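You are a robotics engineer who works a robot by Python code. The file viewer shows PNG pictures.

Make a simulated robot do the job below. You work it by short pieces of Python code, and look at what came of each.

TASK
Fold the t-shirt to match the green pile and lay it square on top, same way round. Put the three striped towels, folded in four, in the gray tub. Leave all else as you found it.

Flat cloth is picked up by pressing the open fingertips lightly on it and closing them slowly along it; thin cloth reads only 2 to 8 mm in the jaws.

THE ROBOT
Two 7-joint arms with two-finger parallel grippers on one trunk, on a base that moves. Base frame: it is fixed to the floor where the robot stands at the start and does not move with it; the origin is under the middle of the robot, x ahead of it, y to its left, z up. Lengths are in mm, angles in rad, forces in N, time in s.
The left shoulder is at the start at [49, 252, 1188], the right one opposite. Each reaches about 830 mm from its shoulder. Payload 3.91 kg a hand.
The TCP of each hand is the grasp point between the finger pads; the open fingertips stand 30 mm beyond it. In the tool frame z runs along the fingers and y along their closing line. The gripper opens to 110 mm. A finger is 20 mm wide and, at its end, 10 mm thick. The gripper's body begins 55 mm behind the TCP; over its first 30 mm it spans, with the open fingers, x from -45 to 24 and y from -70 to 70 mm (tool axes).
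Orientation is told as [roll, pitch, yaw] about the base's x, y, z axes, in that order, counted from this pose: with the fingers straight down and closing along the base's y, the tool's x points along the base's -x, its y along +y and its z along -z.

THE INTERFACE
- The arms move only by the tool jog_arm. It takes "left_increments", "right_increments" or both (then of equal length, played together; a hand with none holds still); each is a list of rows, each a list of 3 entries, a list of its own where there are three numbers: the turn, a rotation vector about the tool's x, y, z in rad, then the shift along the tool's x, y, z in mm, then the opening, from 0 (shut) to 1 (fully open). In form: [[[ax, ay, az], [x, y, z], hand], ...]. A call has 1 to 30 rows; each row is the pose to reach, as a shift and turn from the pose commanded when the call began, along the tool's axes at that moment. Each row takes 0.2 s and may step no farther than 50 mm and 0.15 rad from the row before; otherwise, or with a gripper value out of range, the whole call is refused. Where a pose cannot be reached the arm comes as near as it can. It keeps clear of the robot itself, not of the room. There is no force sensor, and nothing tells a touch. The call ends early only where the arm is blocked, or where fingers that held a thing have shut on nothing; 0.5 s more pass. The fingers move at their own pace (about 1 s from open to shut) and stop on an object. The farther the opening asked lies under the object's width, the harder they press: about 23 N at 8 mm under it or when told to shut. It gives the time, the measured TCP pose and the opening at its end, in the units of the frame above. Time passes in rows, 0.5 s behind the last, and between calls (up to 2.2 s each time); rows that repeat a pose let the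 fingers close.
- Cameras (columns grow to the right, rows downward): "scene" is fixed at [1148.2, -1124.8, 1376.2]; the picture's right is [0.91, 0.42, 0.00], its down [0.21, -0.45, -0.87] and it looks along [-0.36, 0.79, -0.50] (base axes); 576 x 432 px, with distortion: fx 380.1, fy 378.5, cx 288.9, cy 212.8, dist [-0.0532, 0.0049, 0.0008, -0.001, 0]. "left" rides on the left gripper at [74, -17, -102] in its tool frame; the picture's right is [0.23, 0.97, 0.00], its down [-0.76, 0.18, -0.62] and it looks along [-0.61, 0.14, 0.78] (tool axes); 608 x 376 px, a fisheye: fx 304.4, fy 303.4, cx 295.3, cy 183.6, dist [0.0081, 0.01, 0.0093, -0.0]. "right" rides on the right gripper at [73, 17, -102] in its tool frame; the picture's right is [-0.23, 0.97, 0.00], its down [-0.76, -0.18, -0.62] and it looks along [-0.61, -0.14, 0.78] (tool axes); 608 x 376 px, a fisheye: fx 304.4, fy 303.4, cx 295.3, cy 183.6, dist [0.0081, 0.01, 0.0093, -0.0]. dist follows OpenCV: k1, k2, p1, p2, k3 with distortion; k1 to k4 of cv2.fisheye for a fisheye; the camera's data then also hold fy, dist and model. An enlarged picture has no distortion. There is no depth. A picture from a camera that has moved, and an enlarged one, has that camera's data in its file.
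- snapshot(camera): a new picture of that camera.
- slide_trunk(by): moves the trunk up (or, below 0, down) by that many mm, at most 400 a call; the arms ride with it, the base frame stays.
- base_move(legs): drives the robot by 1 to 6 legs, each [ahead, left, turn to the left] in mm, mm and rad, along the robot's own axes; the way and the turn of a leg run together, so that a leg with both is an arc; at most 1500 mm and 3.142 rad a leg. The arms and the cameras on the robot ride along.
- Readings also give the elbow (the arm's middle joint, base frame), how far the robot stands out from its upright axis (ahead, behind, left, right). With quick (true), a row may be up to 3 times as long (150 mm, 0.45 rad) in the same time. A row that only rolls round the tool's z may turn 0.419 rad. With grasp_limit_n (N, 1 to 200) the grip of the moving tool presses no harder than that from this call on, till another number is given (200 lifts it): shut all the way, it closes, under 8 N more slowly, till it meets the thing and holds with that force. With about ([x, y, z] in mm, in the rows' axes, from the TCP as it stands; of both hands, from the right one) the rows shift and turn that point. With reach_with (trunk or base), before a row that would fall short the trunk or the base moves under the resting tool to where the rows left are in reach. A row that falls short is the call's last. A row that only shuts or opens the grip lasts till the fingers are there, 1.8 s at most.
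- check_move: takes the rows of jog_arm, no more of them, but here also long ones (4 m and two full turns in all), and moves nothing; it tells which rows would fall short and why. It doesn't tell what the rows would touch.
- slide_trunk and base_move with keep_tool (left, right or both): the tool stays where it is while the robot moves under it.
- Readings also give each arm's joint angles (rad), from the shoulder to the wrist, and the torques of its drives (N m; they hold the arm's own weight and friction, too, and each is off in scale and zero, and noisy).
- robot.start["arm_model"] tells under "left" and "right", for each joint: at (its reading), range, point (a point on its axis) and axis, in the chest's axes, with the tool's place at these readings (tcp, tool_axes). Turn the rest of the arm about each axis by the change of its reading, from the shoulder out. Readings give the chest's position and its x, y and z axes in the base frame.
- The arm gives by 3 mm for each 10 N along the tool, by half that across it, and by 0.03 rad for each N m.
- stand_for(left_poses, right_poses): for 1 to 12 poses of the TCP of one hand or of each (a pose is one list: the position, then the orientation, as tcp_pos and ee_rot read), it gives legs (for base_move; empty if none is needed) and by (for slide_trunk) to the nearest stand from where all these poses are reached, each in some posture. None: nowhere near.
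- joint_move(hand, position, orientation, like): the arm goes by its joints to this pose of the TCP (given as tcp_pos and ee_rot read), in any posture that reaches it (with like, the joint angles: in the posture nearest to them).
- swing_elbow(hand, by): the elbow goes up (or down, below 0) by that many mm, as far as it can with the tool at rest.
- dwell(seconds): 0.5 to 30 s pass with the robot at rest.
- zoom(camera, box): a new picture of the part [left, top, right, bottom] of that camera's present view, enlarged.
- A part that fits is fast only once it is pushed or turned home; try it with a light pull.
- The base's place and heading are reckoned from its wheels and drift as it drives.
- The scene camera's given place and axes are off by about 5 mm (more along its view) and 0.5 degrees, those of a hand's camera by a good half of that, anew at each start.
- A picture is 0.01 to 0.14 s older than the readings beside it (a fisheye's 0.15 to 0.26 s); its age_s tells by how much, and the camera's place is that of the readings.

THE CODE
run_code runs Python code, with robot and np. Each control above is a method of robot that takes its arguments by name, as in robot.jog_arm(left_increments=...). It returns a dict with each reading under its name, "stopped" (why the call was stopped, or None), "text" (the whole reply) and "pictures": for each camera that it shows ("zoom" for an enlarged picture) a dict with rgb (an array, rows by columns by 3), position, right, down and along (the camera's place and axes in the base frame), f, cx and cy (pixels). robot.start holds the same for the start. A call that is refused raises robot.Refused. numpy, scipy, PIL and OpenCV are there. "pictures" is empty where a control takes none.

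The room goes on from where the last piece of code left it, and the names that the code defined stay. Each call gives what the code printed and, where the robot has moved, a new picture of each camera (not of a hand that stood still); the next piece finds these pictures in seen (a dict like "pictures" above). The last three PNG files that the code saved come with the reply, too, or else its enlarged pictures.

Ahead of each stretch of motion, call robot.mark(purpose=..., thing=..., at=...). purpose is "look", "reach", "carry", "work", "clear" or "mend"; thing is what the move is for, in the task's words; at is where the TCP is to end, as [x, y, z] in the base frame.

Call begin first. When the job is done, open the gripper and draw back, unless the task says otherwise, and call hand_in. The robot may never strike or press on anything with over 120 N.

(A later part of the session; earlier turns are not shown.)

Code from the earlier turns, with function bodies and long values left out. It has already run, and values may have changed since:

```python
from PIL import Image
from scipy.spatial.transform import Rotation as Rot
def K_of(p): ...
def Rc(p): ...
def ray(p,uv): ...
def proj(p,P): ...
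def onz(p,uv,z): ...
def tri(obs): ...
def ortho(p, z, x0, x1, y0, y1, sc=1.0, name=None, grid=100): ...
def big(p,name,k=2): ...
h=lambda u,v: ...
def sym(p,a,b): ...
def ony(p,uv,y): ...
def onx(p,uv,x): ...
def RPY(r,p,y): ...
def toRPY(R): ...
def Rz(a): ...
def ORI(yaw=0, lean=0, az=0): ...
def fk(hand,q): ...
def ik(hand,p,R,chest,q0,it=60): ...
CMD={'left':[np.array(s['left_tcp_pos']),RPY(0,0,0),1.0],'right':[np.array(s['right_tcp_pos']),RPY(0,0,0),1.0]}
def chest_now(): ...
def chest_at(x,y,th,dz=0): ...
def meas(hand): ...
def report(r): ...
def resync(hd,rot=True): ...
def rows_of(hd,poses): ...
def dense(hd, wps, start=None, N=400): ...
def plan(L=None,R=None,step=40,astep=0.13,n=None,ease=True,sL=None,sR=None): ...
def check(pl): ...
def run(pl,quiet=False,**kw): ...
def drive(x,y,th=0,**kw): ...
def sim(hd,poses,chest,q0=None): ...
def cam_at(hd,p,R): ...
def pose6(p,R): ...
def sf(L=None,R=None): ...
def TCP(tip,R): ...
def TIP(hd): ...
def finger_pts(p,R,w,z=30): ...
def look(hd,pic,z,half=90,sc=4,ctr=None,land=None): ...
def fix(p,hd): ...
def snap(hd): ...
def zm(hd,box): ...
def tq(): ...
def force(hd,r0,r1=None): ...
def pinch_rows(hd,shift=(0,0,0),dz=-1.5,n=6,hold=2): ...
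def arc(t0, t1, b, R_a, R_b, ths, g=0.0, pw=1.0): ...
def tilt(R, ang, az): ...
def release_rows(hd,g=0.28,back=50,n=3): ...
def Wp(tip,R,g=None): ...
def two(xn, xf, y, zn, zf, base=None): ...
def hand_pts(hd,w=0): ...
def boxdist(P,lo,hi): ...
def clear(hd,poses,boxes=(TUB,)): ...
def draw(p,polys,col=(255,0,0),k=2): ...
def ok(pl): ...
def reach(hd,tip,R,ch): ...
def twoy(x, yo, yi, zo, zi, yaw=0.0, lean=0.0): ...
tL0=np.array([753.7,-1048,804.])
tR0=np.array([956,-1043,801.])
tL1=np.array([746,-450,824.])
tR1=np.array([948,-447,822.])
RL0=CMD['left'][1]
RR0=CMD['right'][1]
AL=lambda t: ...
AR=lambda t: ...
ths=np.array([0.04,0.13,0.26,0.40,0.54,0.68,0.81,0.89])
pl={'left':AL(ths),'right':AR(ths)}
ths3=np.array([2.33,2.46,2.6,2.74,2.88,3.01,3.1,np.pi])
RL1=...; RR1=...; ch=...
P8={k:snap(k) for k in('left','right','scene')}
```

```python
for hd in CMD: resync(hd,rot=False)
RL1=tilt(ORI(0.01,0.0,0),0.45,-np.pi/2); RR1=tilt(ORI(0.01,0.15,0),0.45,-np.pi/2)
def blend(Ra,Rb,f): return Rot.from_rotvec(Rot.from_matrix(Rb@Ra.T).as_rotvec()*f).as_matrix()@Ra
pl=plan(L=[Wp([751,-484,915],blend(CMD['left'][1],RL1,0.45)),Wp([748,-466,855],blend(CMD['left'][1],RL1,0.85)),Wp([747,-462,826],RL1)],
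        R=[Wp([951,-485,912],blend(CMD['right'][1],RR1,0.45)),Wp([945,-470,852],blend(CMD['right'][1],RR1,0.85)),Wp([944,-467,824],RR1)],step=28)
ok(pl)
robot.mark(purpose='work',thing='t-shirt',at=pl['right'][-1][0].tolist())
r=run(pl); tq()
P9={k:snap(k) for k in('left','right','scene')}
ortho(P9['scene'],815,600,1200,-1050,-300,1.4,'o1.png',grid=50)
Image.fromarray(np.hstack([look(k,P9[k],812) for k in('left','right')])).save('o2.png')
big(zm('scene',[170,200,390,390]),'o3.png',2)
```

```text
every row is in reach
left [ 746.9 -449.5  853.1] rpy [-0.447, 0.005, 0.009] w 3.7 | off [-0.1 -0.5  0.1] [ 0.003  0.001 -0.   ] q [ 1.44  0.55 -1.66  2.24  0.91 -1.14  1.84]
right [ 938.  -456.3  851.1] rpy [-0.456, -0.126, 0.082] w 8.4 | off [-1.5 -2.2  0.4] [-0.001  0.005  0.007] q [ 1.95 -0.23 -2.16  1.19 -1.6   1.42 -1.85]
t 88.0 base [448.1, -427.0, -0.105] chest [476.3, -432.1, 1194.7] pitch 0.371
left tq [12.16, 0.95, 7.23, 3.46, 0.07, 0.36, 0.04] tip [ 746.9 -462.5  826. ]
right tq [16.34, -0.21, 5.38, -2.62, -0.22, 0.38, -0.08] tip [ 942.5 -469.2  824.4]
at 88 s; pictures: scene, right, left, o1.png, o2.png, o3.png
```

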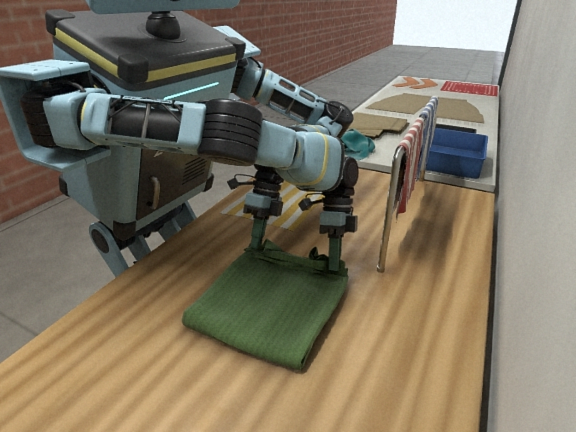

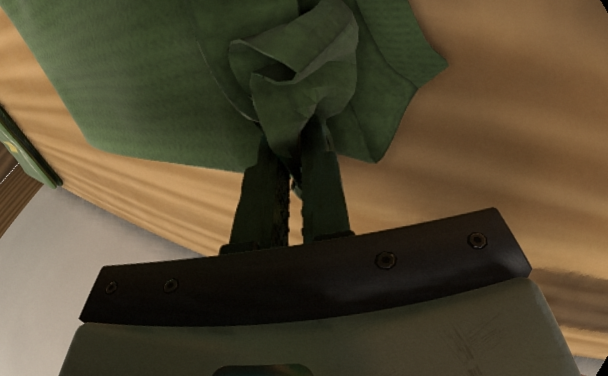

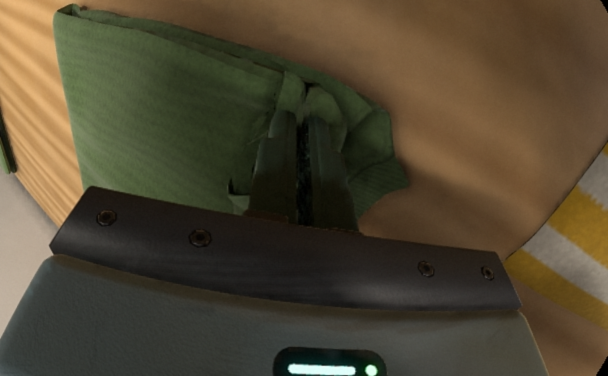

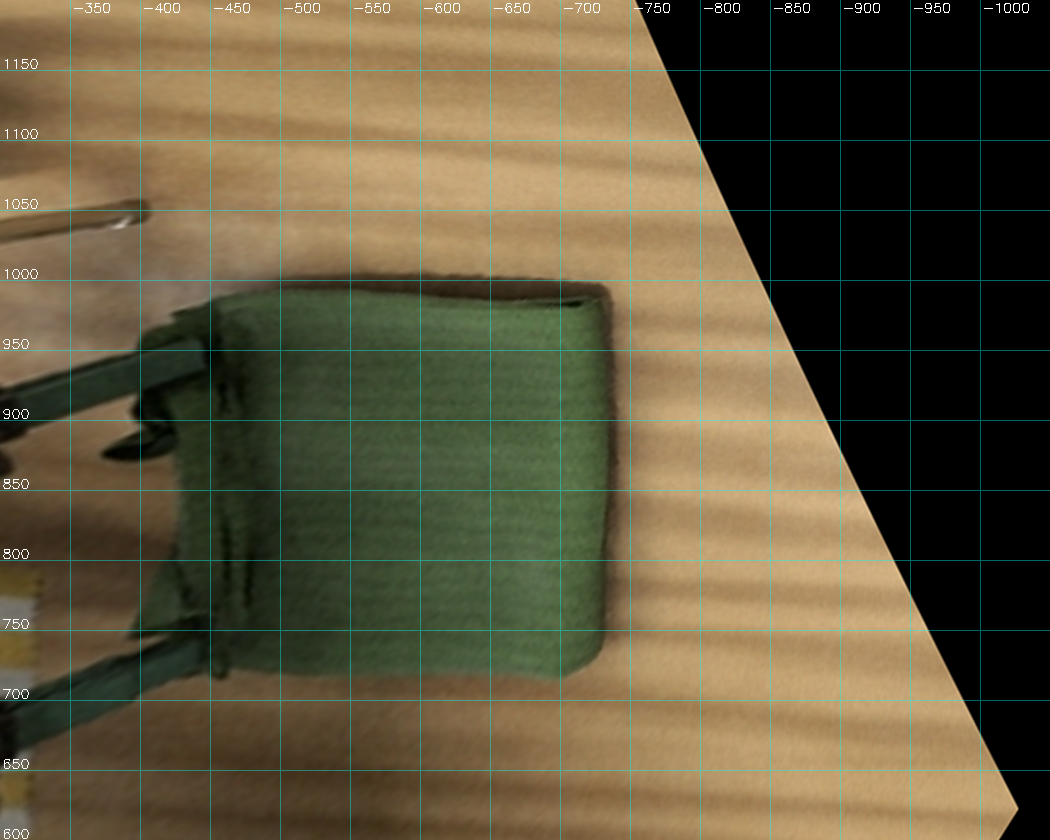

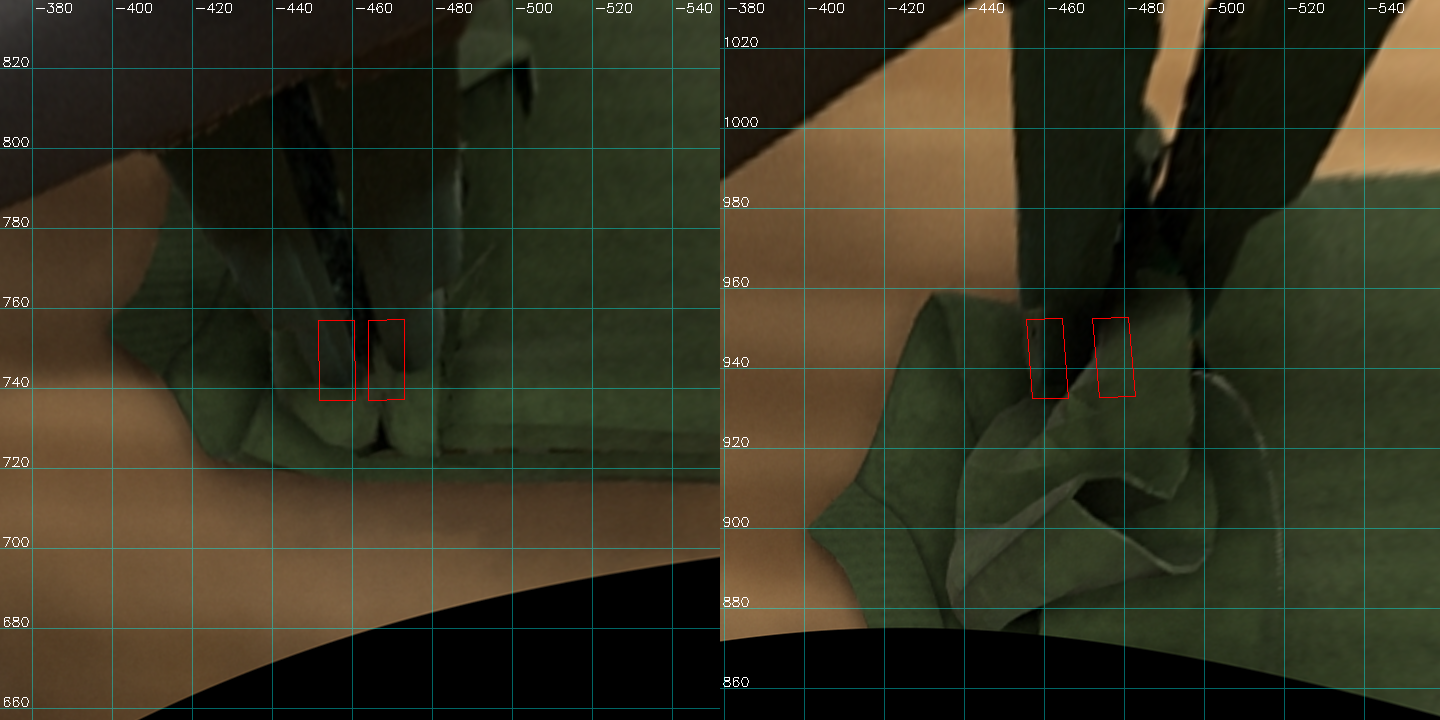

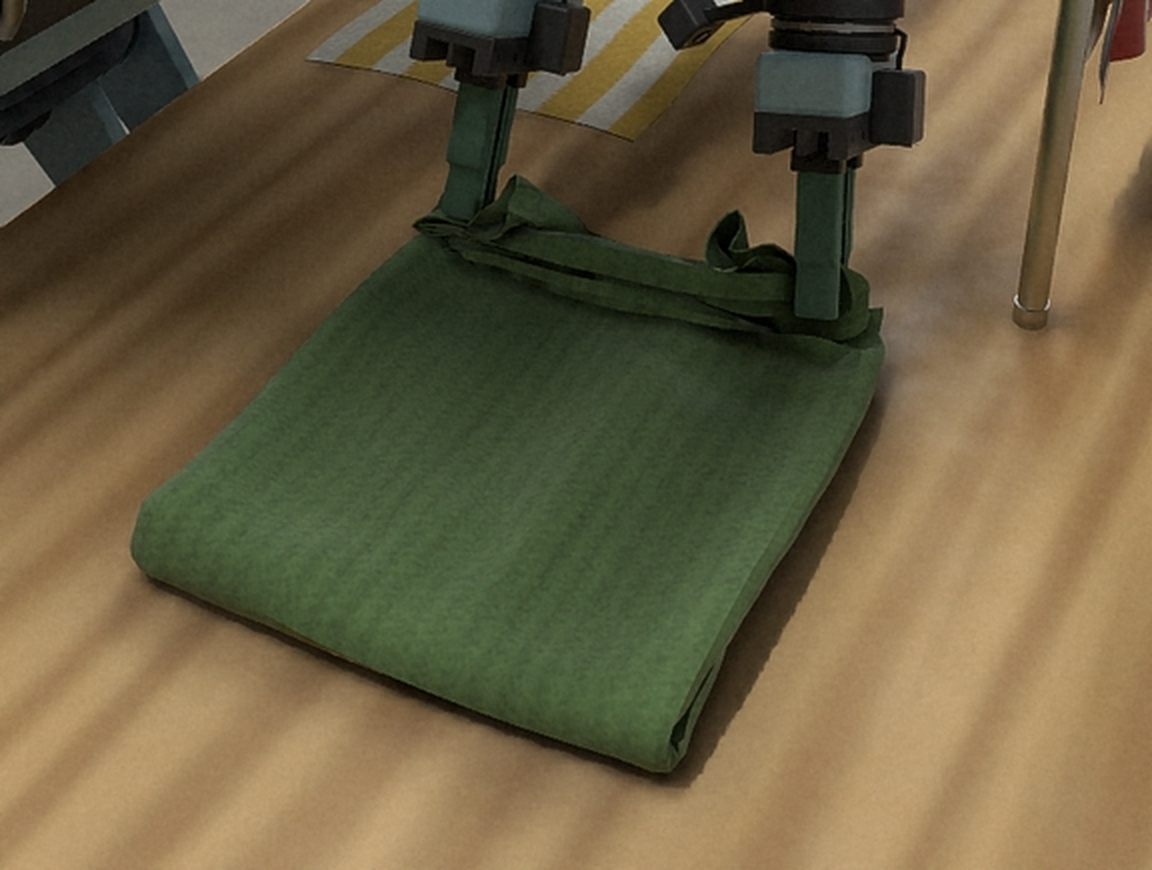

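```python
for hd in CMD: resync(hd,rot=False)
RLm=tilt(ORI(0.01,0.0,0),0.3,-np.pi/2); RRm=tilt(ORI(0.01,0.15,0),0.3,-np.pi/2)
RL1=tilt(ORI(0.01,0.0,0),0.62,-np.pi/2); RR1=tilt(ORI(0.01,0.2,0),0.62,-np.pi/2)
ys=[(-505,930,0.4),(-570,1018,0.3),(-625,1055,0.25)]
up=plan(L=[Wp([748,y,z],tilt(ORI(0.01),t,-np.pi/2)) for y,z,t in ys],R=[Wp([944,y-5,z-2],tilt(ORI(0.01,0.15,0),t,-np.pi/2)) for y,z,t in ys],step=42)
ys=[(-570,1018,0.35),(-523,960,0.48),(-497,895,0.58),(-484,826,0.62)]
dn=plan(L=[Wp([748,y,z],tilt(ORI(0.01),t,-np.pi/2)) for y,z,t in ys],R=[Wp([942,y-5,z-2],tilt(ORI(0.01,0.17,0),t,-np.pi/2)) for y,z,t in ys],sL=up['left'][-1],sR=up['right'][-1],step=34)
pl={hd:up[hd]+dn[hd] for hd in up}; print(len(pl['left'])); ok(pl)
robot.mark(purpose='mend',thing='t-shirt',at=pl['right'][-1][0].tolist())
r=run(pl); tq()
P9={k:snap(k) for k in('left','right','scene')}
ortho(P9['scene'],815,600,1200,-1050,-300,1.4,'o1.png',grid=50)
Image.fromarray(np.hstack([look(k,P9[k],812) for k in('left','right')])).save('o2.png')
big(zm('scene',[170,200,390,390]),'o3.png',2)
```

```text
18
every row is in reach
left [ 747.7 -467.1  850.7] rpy [-0.615, 0.004, 0.013] w 3.7 | off [-0.3 -0.5  0.3] [ 0.005 -0.002  0.005] q [ 1.34  0.58 -1.61  2.22  0.82 -0.98  1.8 ]
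right [ 936.3 -471.3  847.8] rpy [-0.632, -0.125, 0.115] w 8.4 | off [-0.6  0.5 -0.3] [-0.005  0.007  0.007] q [ 1.87 -0.26 -2.13  1.12 -1.74  1.6  -1.88]
t 92.2 base [448.1, -427.0, -0.105] chest [476.1, -432.0, 1194.8] pitch 0.371
left tq [10.98, 0.35, 6.63, 3.41, 0.06, 0.4, 0.08] tip [ 747.8 -484.4  826.2]
right tq [15.93, -0.71, 4.83, -2.36, -0.17, 0.38, -0.14] tip [ 941.3 -488.6  823.8]
at 92 s; pictures: scene, right, left, o1.png, o2.png, o3.png
```

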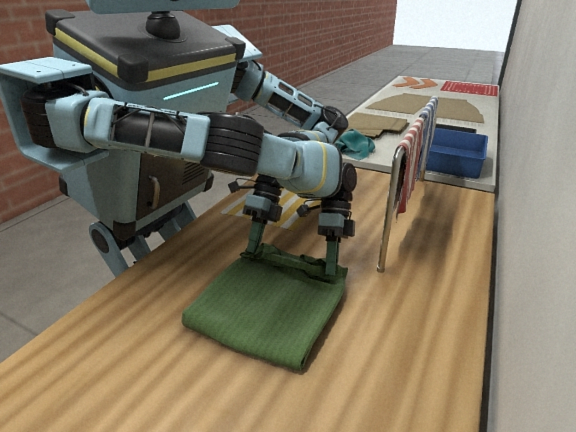

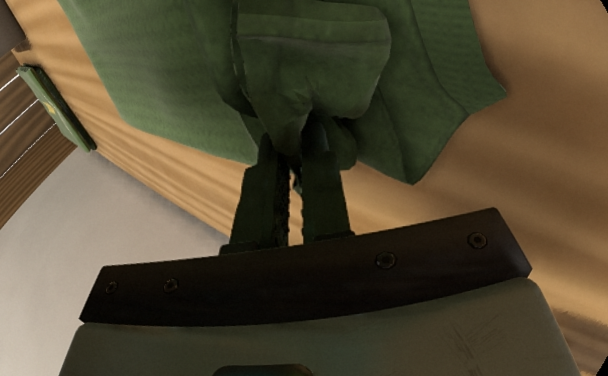

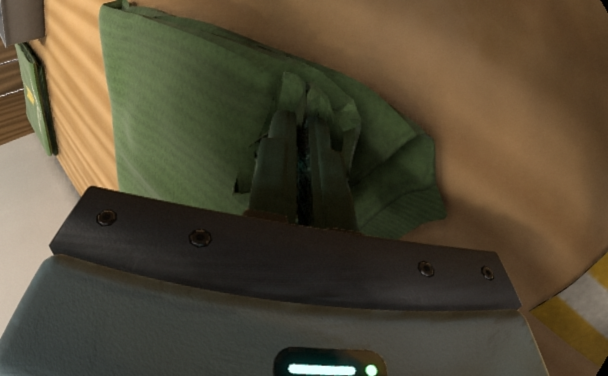

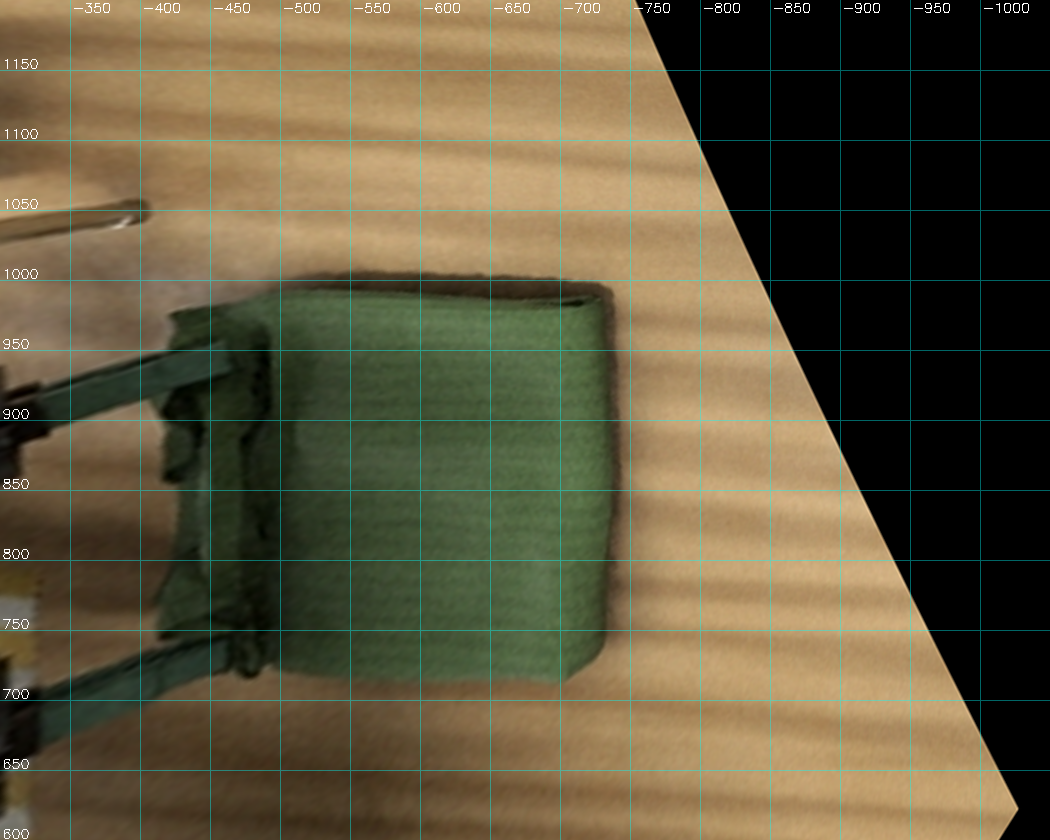

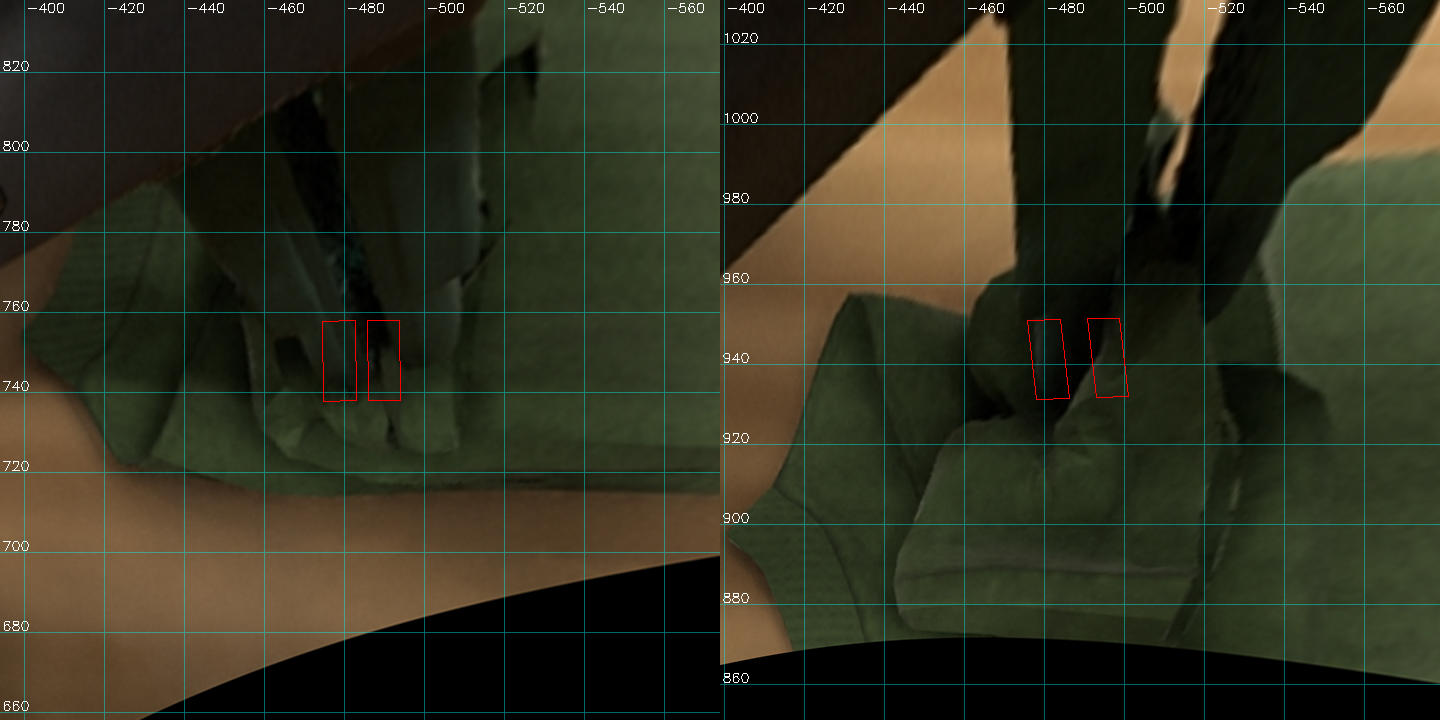

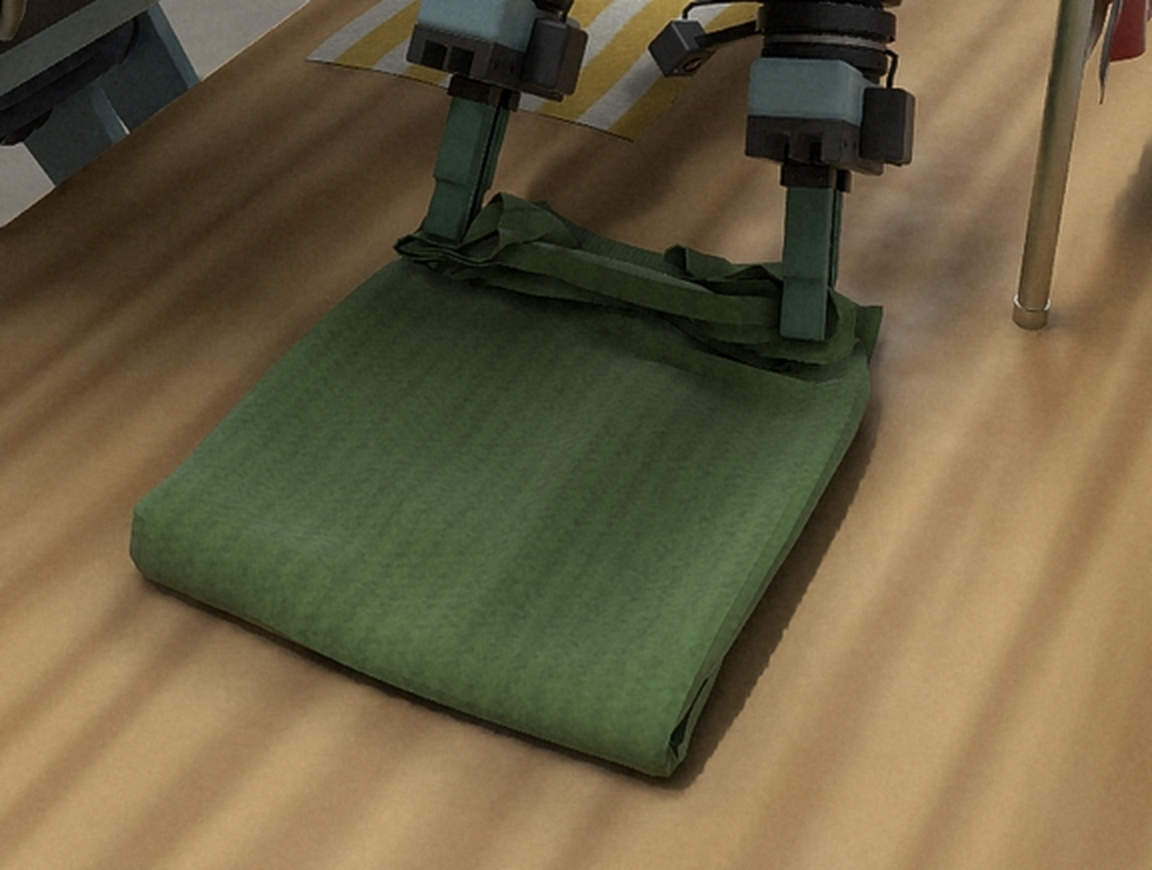

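```python
for hd in CMD: resync(hd,rot=False)
RL1=tilt(ORI(0.01,0.0,0),0.62,-np.pi/2); RR1=tilt(ORI(0.01,0.2,0),0.52,-np.pi/2)
p1=plan(L=[Wp([748,-460,836],RL1),Wp([748,-438,826],RL1)],R=[Wp([943,-465,834],RR1),Wp([943,-443,824],RR1)],n=4)
ok(p1)
robot.mark(purpose='work',thing='t-shirt',at=p1['right'][-1][0].tolist())
r=run(p1); tq()
P9={k:snap(k) for k in('left','right','scene')}
ortho(P9['scene'],815,600,1200,-1050,-300,1.4,'o1.png',grid=50)
Image.fromarray(np.hstack([look(k,P9[k],812) for k in('left','right')])).save('o2.png')
big(zm('scene',[170,200,390,390]),'o3.png',2)
```

```text
every row is in reach
left [ 748.  -420.8  849.9] rpy [-0.615, 0.005, 0.011] w 3.7 | off [ 0.  -0.2 -0.5] [ 0.005 -0.001  0.003] q [ 1.33  0.74 -1.61  2.3   0.85 -0.93  1.72]
right [ 937.2 -428.1  849.5] rpy [-0.531, -0.159, 0.113] w 8.4 | off [ 0.2  0.3 -0. ] [-0.002  0.009  0.004] q [ 1.83 -0.3  -2.06  1.06 -1.77  1.57 -1.87]
t 93.4 base [448.2, -427.0, -0.105] chest [476.3, -432.1, 1195.1] pitch 0.37
left tq [11.18, 1.86, 6.93, 3.57, 0.11, 0.5, 0.05] tip [ 748.1 -438.1  825.4]
right tq [15.95, -1.2, 5.1, -1.42, -0.36, 0.23, -0.13] tip [ 943.  -442.7  824. ]
at 94 s; pictures: scene, right, left, o1.png, o2.png, o3.png
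```

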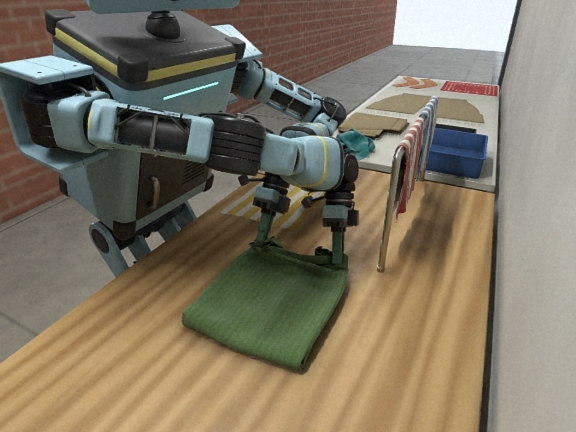

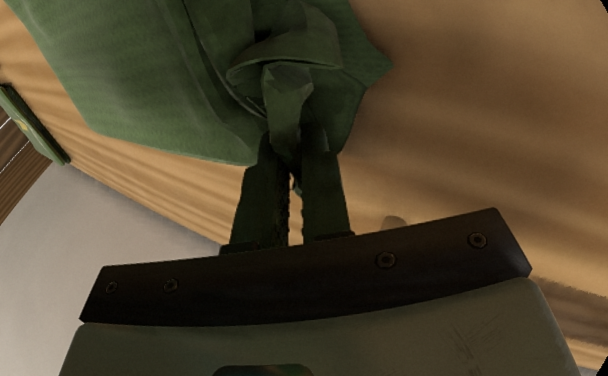

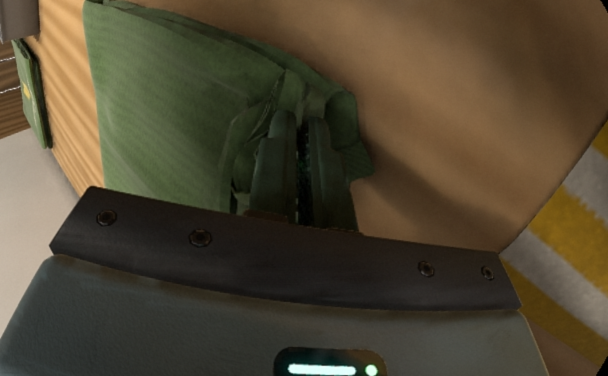

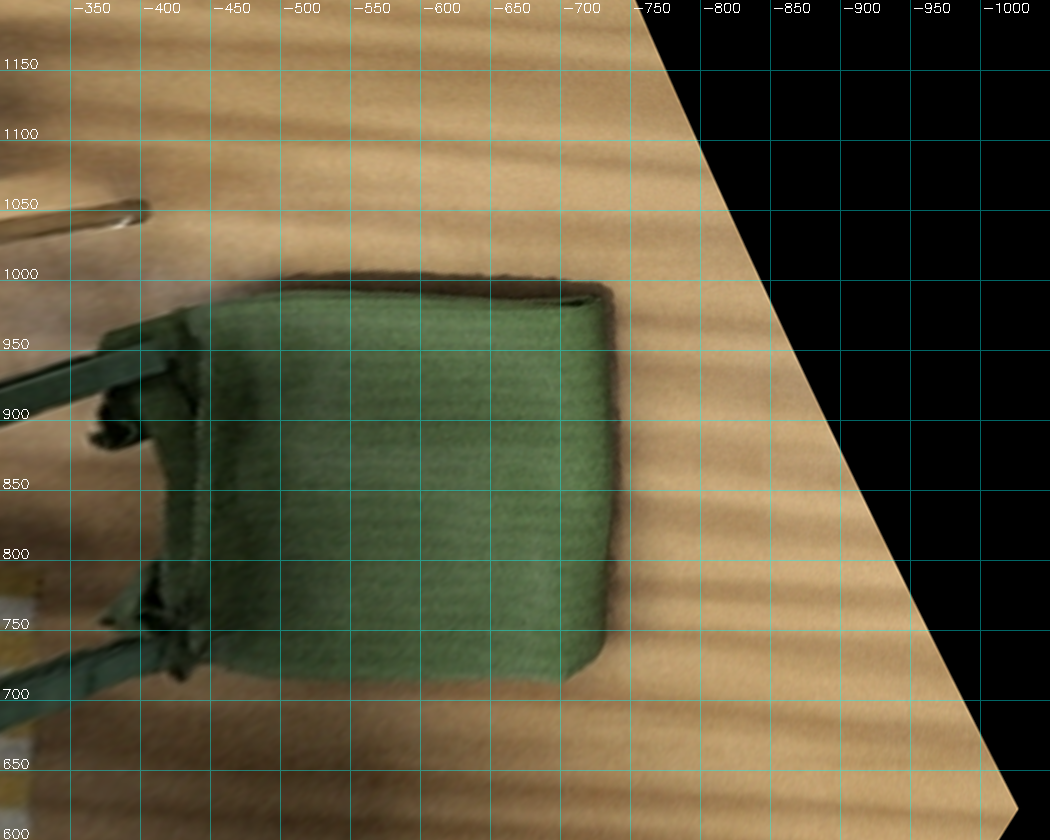

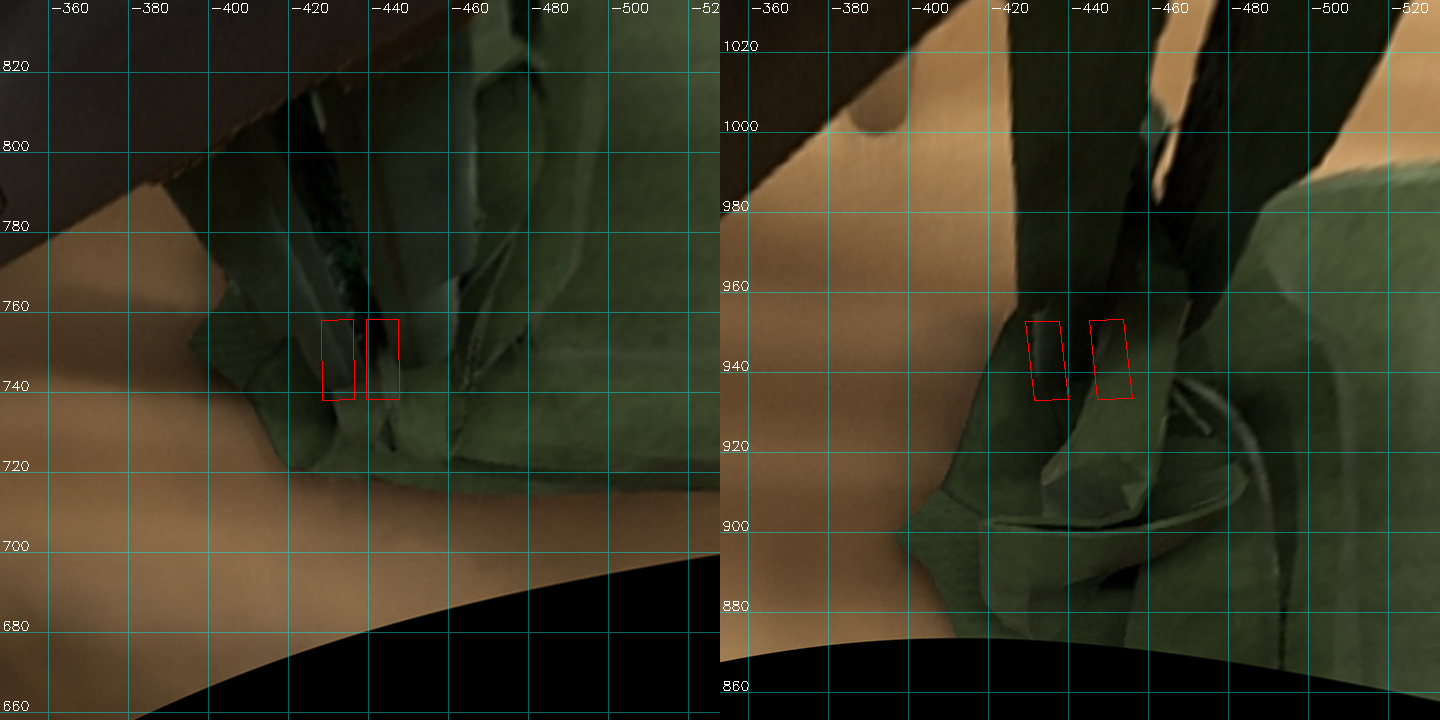

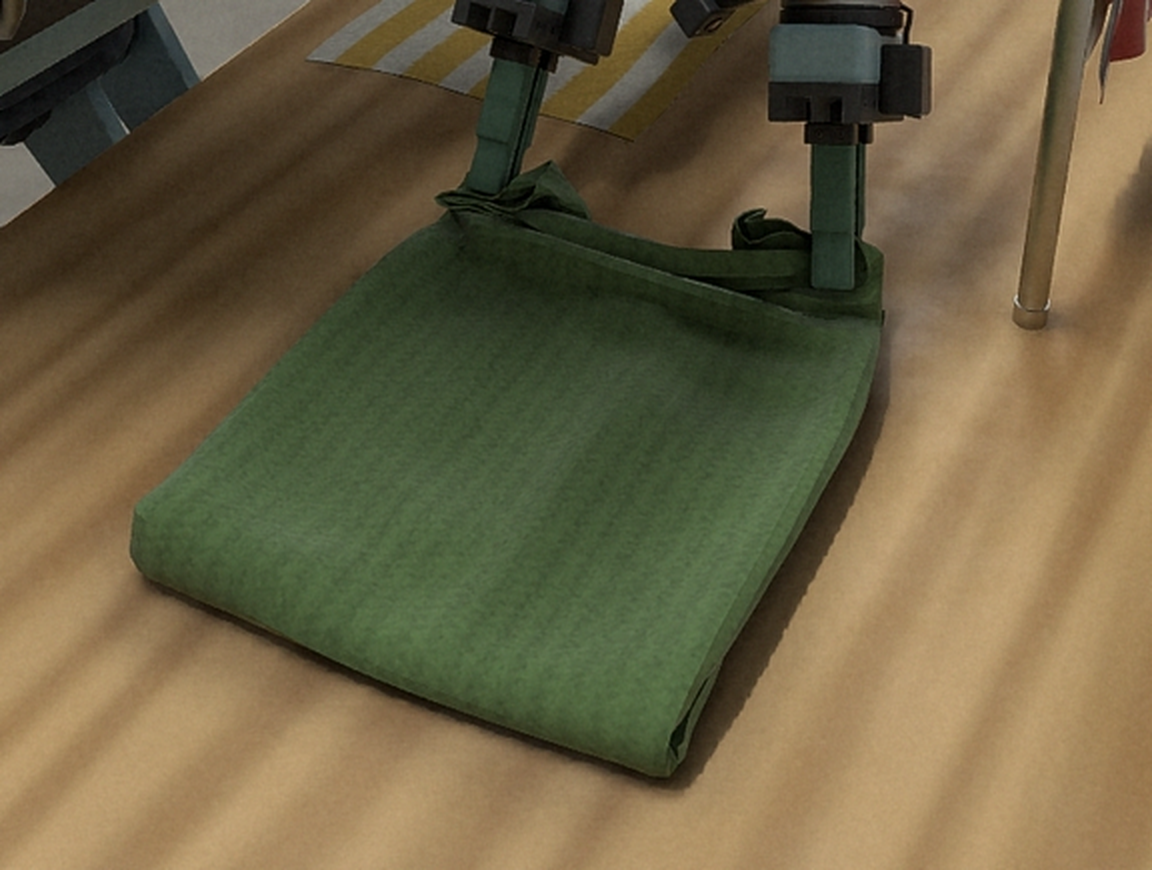

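```python
def trail(x,yt,zt,w,t,lean,sg=1,yaw=0.01):
    # trailing finger's inner tip at (yt,zt); travel along sg*y; t: tips point back
    R=tilt(ORI(yaw,lean,0),t,-sg*np.pi/2); yv=R[:,1]*np.sign(R[1,1])*sg
    return (TCP(np.array([x,yt,zt])+yv*w/2,R),R,w/110)
seq=[(0,4,20,0.82),(2,3,40,0.6),(10,0,55,0.38),(28,-2,55,0.17),(48,-2,55,0.0),(58,8,55,0.0),(56,26,55,0.0)]
pl={'left':[trail(748,-440+dy,826+dz,w,0.62*f,0.0) for dy,dz,w,f in seq],'right':[trail(943,-446+dy,825+dz,w,0.52*f,0.2) for dy,dz,w,f in seq]}
ok(pl)
robot.mark(purpose='clear',thing='t-shirt',at=pl['right'][-1][0].tolist())
r=run(pl); tq()
P9={k:snap(k) for k in('left','right','scene')}
Image.fromarray(np.hstack([look(k,P9[k],808,ctr=c) for k,c in(('left',(780,-420)),('right',(930,-420)))])).save('o2.png')
big(zm('scene',[170,200,390,390]),'o3.png',2)
```

```text
every row is in reach
left [ 748.1 -356.7  881.8] rpy [0.002, 0.003, 0.014] w 54.9 | off [ 0.4 -0.2 -0.2] [0.002 0.003 0.004] q [ 1.6   0.58 -1.67  2.33  1.17 -1.57  1.88]
right [ 936.7 -363.1  879.5] rpy [-0.003, -0.19, 0.017] w 54.6 | off [-0.1 -0.6 -0.8] [-0.001  0.01   0.007] q [ 1.85 -0.14 -1.84  1.26 -1.77  1.25 -1.78]
t 95.5 base [448.2, -427.0, -0.105] chest [476.4, -432.6, 1193.9] pitch 0.373
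left tq [11.98, 0.41, 6.82, 1.91, 0.13, -0.05, 0.01] tip [ 748.  -356.6  851.8]
right tq [16.13, -1.19, 7.24, -0.99, -0.1, 0.0, -0.2] tip [ 942.4 -363.1  850. ]
at 95 s; pictures: scene, right, left, o2.png, o3.png
```

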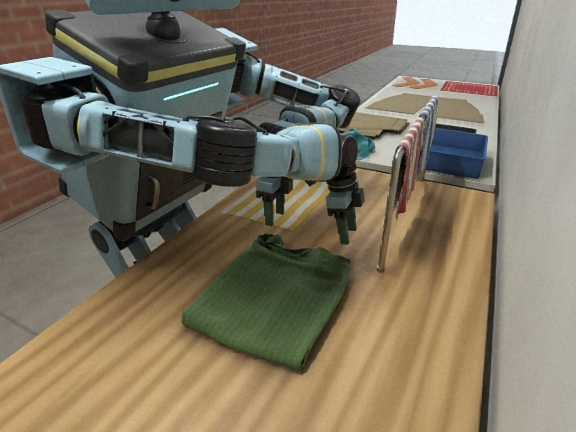

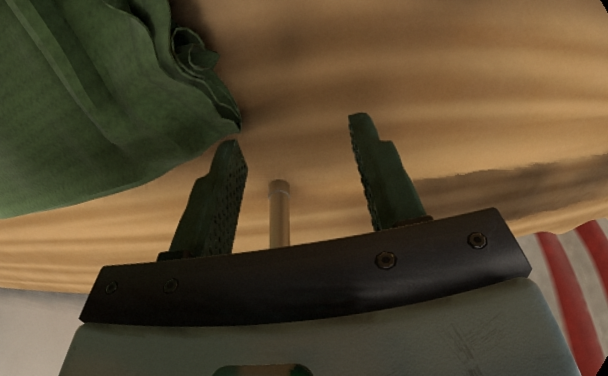

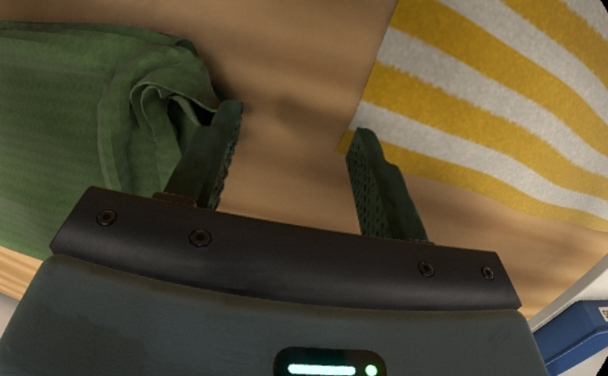

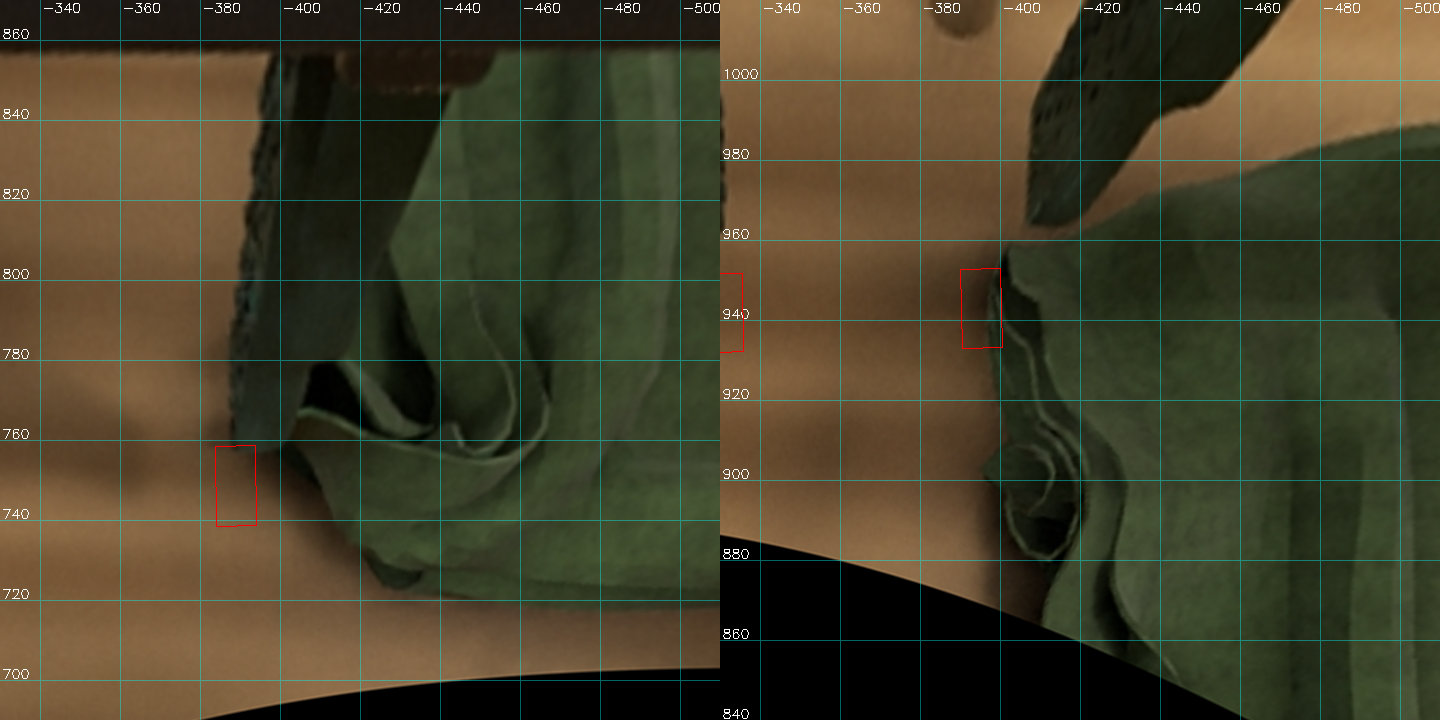

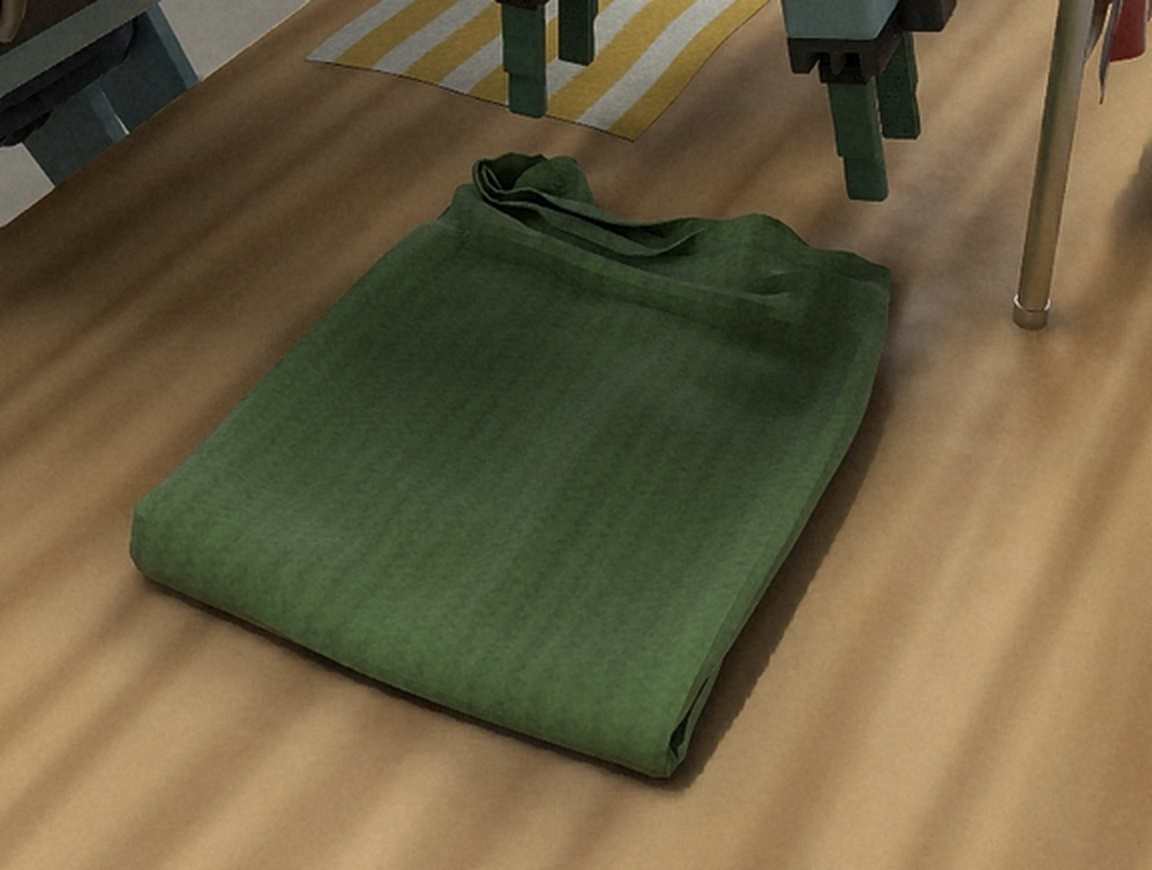

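```python
zl=zm('left',[70,10,270,210]); big(zl,'o1.png',2)
zs=zm('scene',[240,220,330,275]); big(zs,'o2.png',2)
Image.fromarray(np.hstack([ortho(P9['left'],zz,700,900,-520,-360,3,grid=20) for zz in(820,835)]+[ortho(zs,zz,700,900,-520,-360,3,grid=20) for zz in(830,)])).save('o3.png')
```

```text
at 95 s; pictures: o1.png, o2.png, o3.png
```

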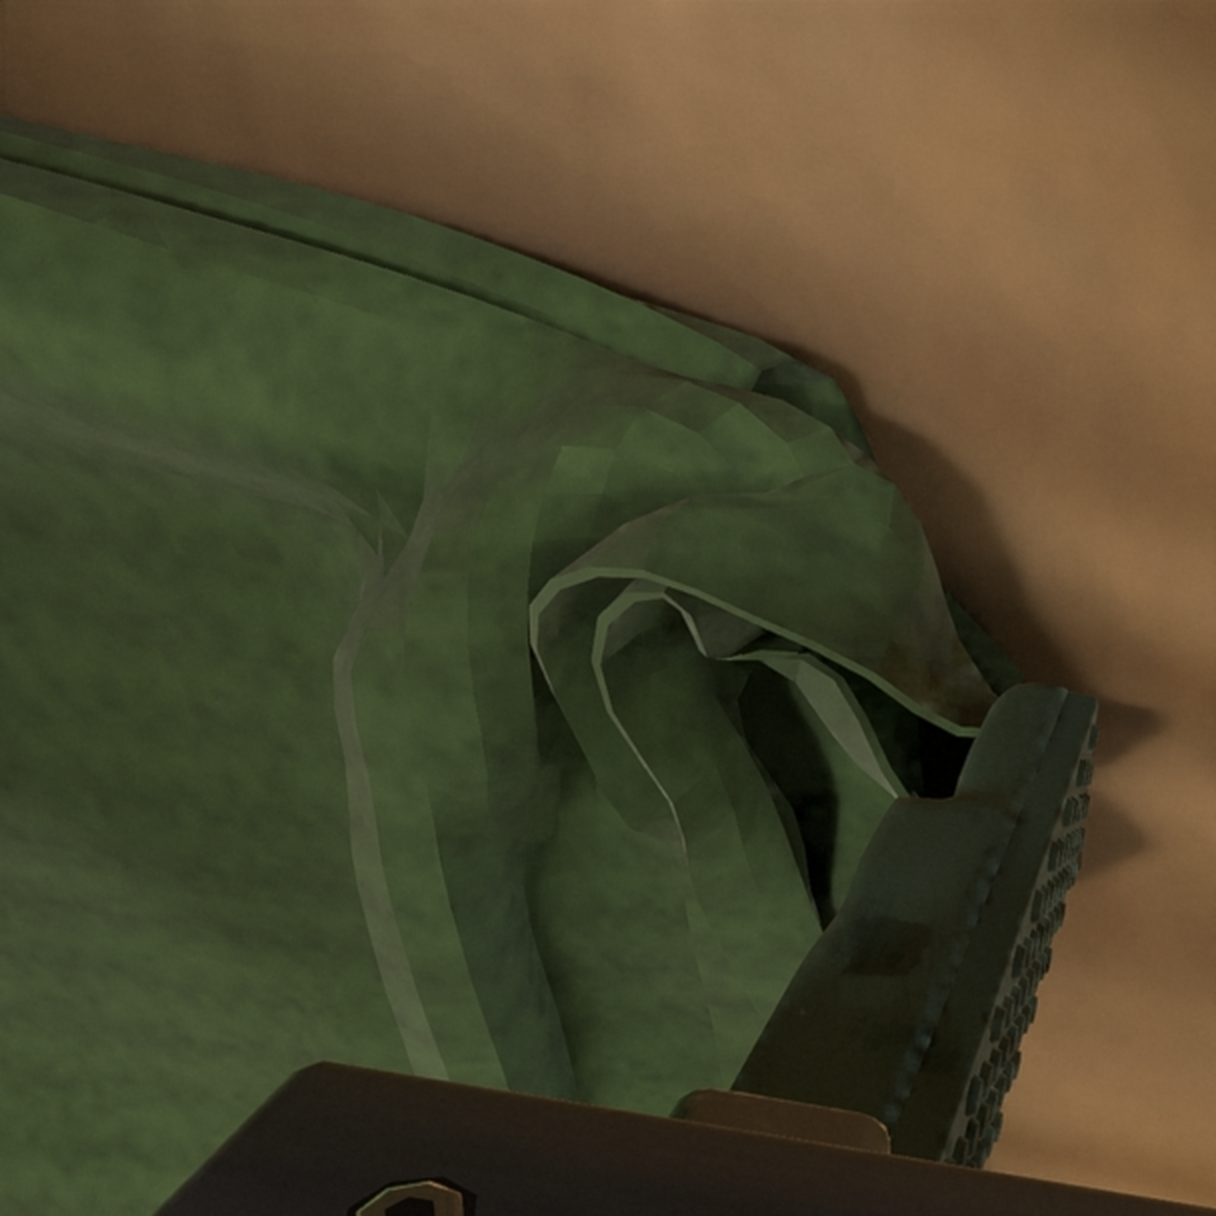

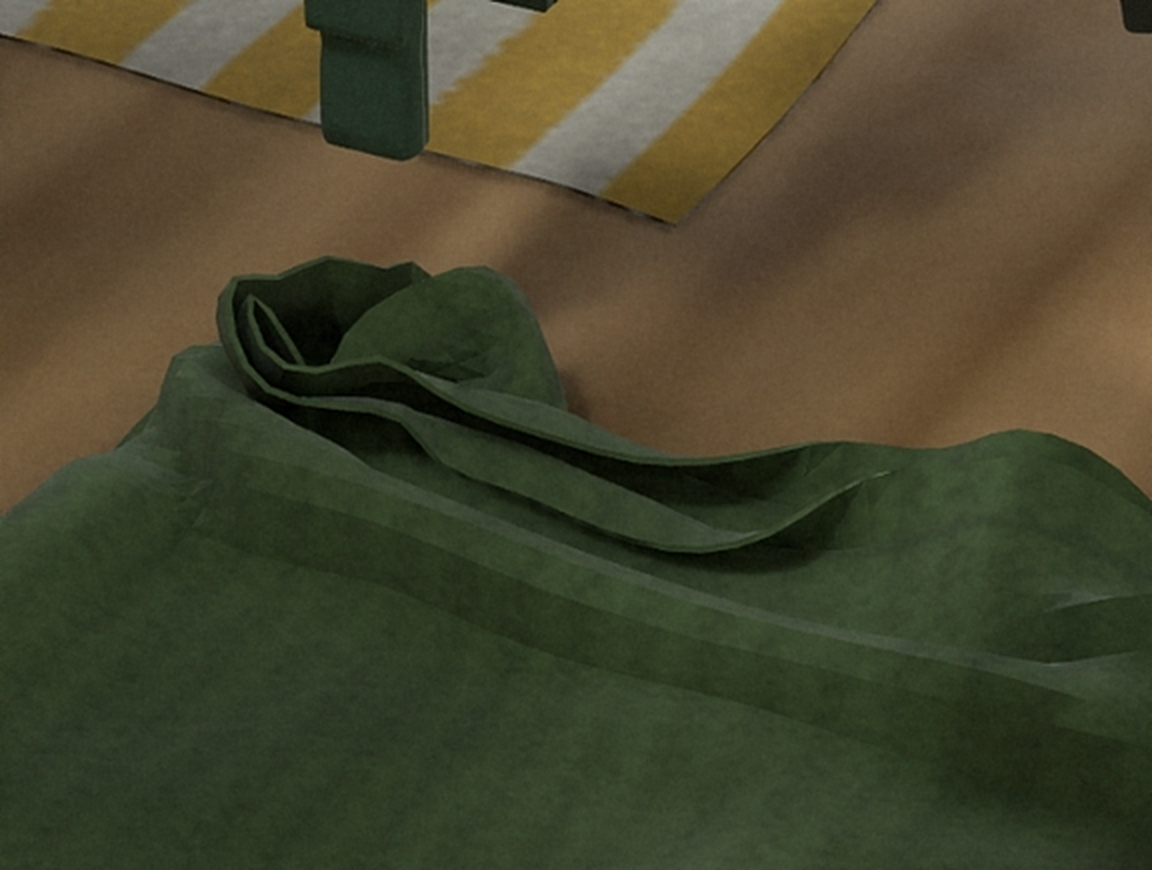

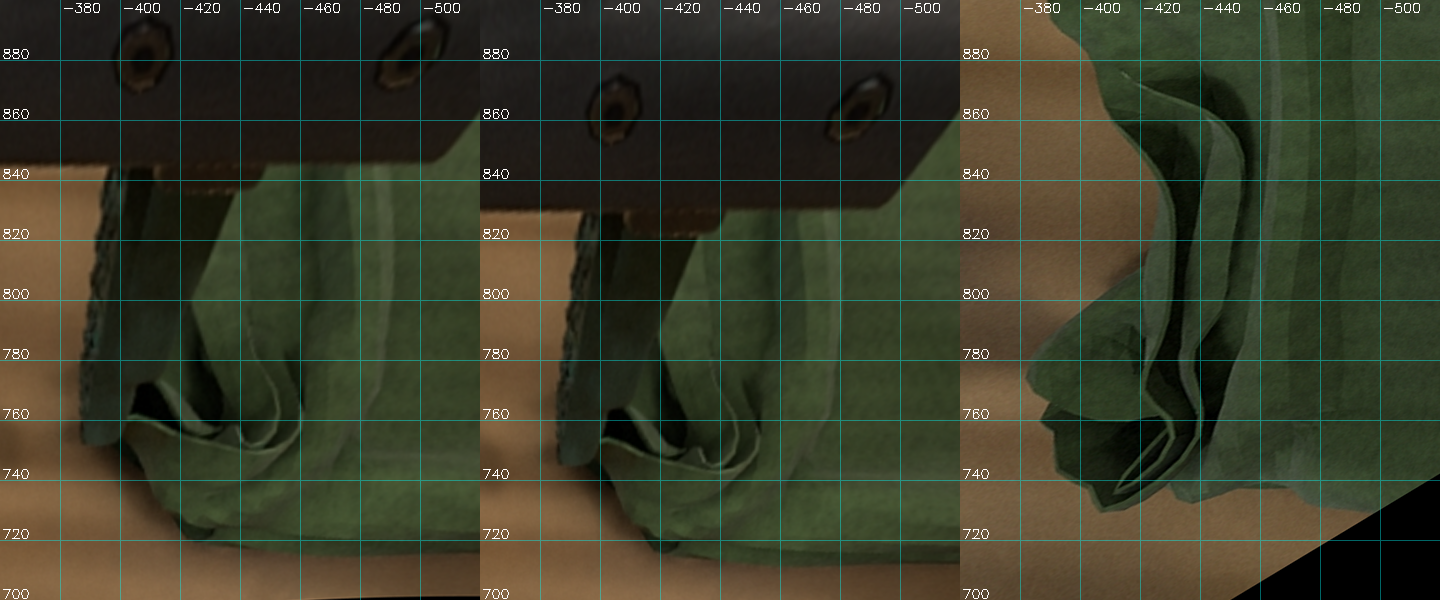

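```python
for hd in CMD: resync(hd,rot=False)
Rv=ORI(0.01)
p1=plan(L=[Wp([757,-420,868],Rv,0.2),Wp([766,-470,858],Rv,0.04),Wp([768,-482,824],Rv,0.04)],step=32)
p2=plan(L=[Wp([767,-465,819],Rv),Wp([762,-395,817],Rv),Wp([758,-385,832],Rv)],sL=p1['left'][-1],step=20,ease=False)
hL=twoy(752,-388,-448,838,844,0.01); hR=twoy(925,-391,-455,838,844,0.01,0.0)
p3=plan(L=[Wp([754,-400,852],hL[1],0.35),hL],sL=p2['left'][-1],n=3)
oL=[(p,R,g if g>0.045 else 0.04) for p,R,g in p1['left']+p2['left']+p3['left']]
pl={'left':oL,'right':plan(R=[hR],n=6)['right']}; pl['right']+=[pl['right'][-1]]*(len(oL)-6); print(len(oL)); ok(pl)
robot.mark(purpose='mend',thing='t-shirt',at=hL[0].tolist())
r=run(pl); tq(); rfree=r
P9={k:snap(k) for k in('left','right','scene')}
Image.fromarray(np.hstack([look(k,P9[k],808,ctr=c) for k,c in(('left',(780,-420)),('right',(930,-420)))])).save('o2.png')
big(zm('scene',[170,200,390,390]),'o3.png',2)
```

```text
15
every row is in reach
left [ 752.  -415.3  871.4] rpy [-0.086, 0.0, 0.01] w 59.8 | off [0.  0.1 0.1] [-0. -0.  0.] q [ 1.57  0.44 -1.66  2.22  1.13 -1.49  1.9 ]
right [ 925.7 -420.2  871.8] rpy [-0.082, 0.012, 0.021] w 64.5 | off [0.7 0.4 0.5] [-0.001  0.012  0.011] q [ 1.84 -0.05 -1.83  1.27 -1.62  1.38 -1.93]
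t 98.8 base [448.2, -427.0, -0.105] chest [476.4, -432.3, 1194.3] pitch 0.372
left tq [12.57, 0.58, 7.61, 2.36, -0.01, 0.11, 0.03] tip [ 752.  -417.9  841.5]
right tq [17.86, -0.28, 6.87, -0.31, -0.02, -0.02, -0.12] tip [ 925.4 -422.7  841.9]
at 99 s; pictures: scene, right, left, o2.png, o3.png
```

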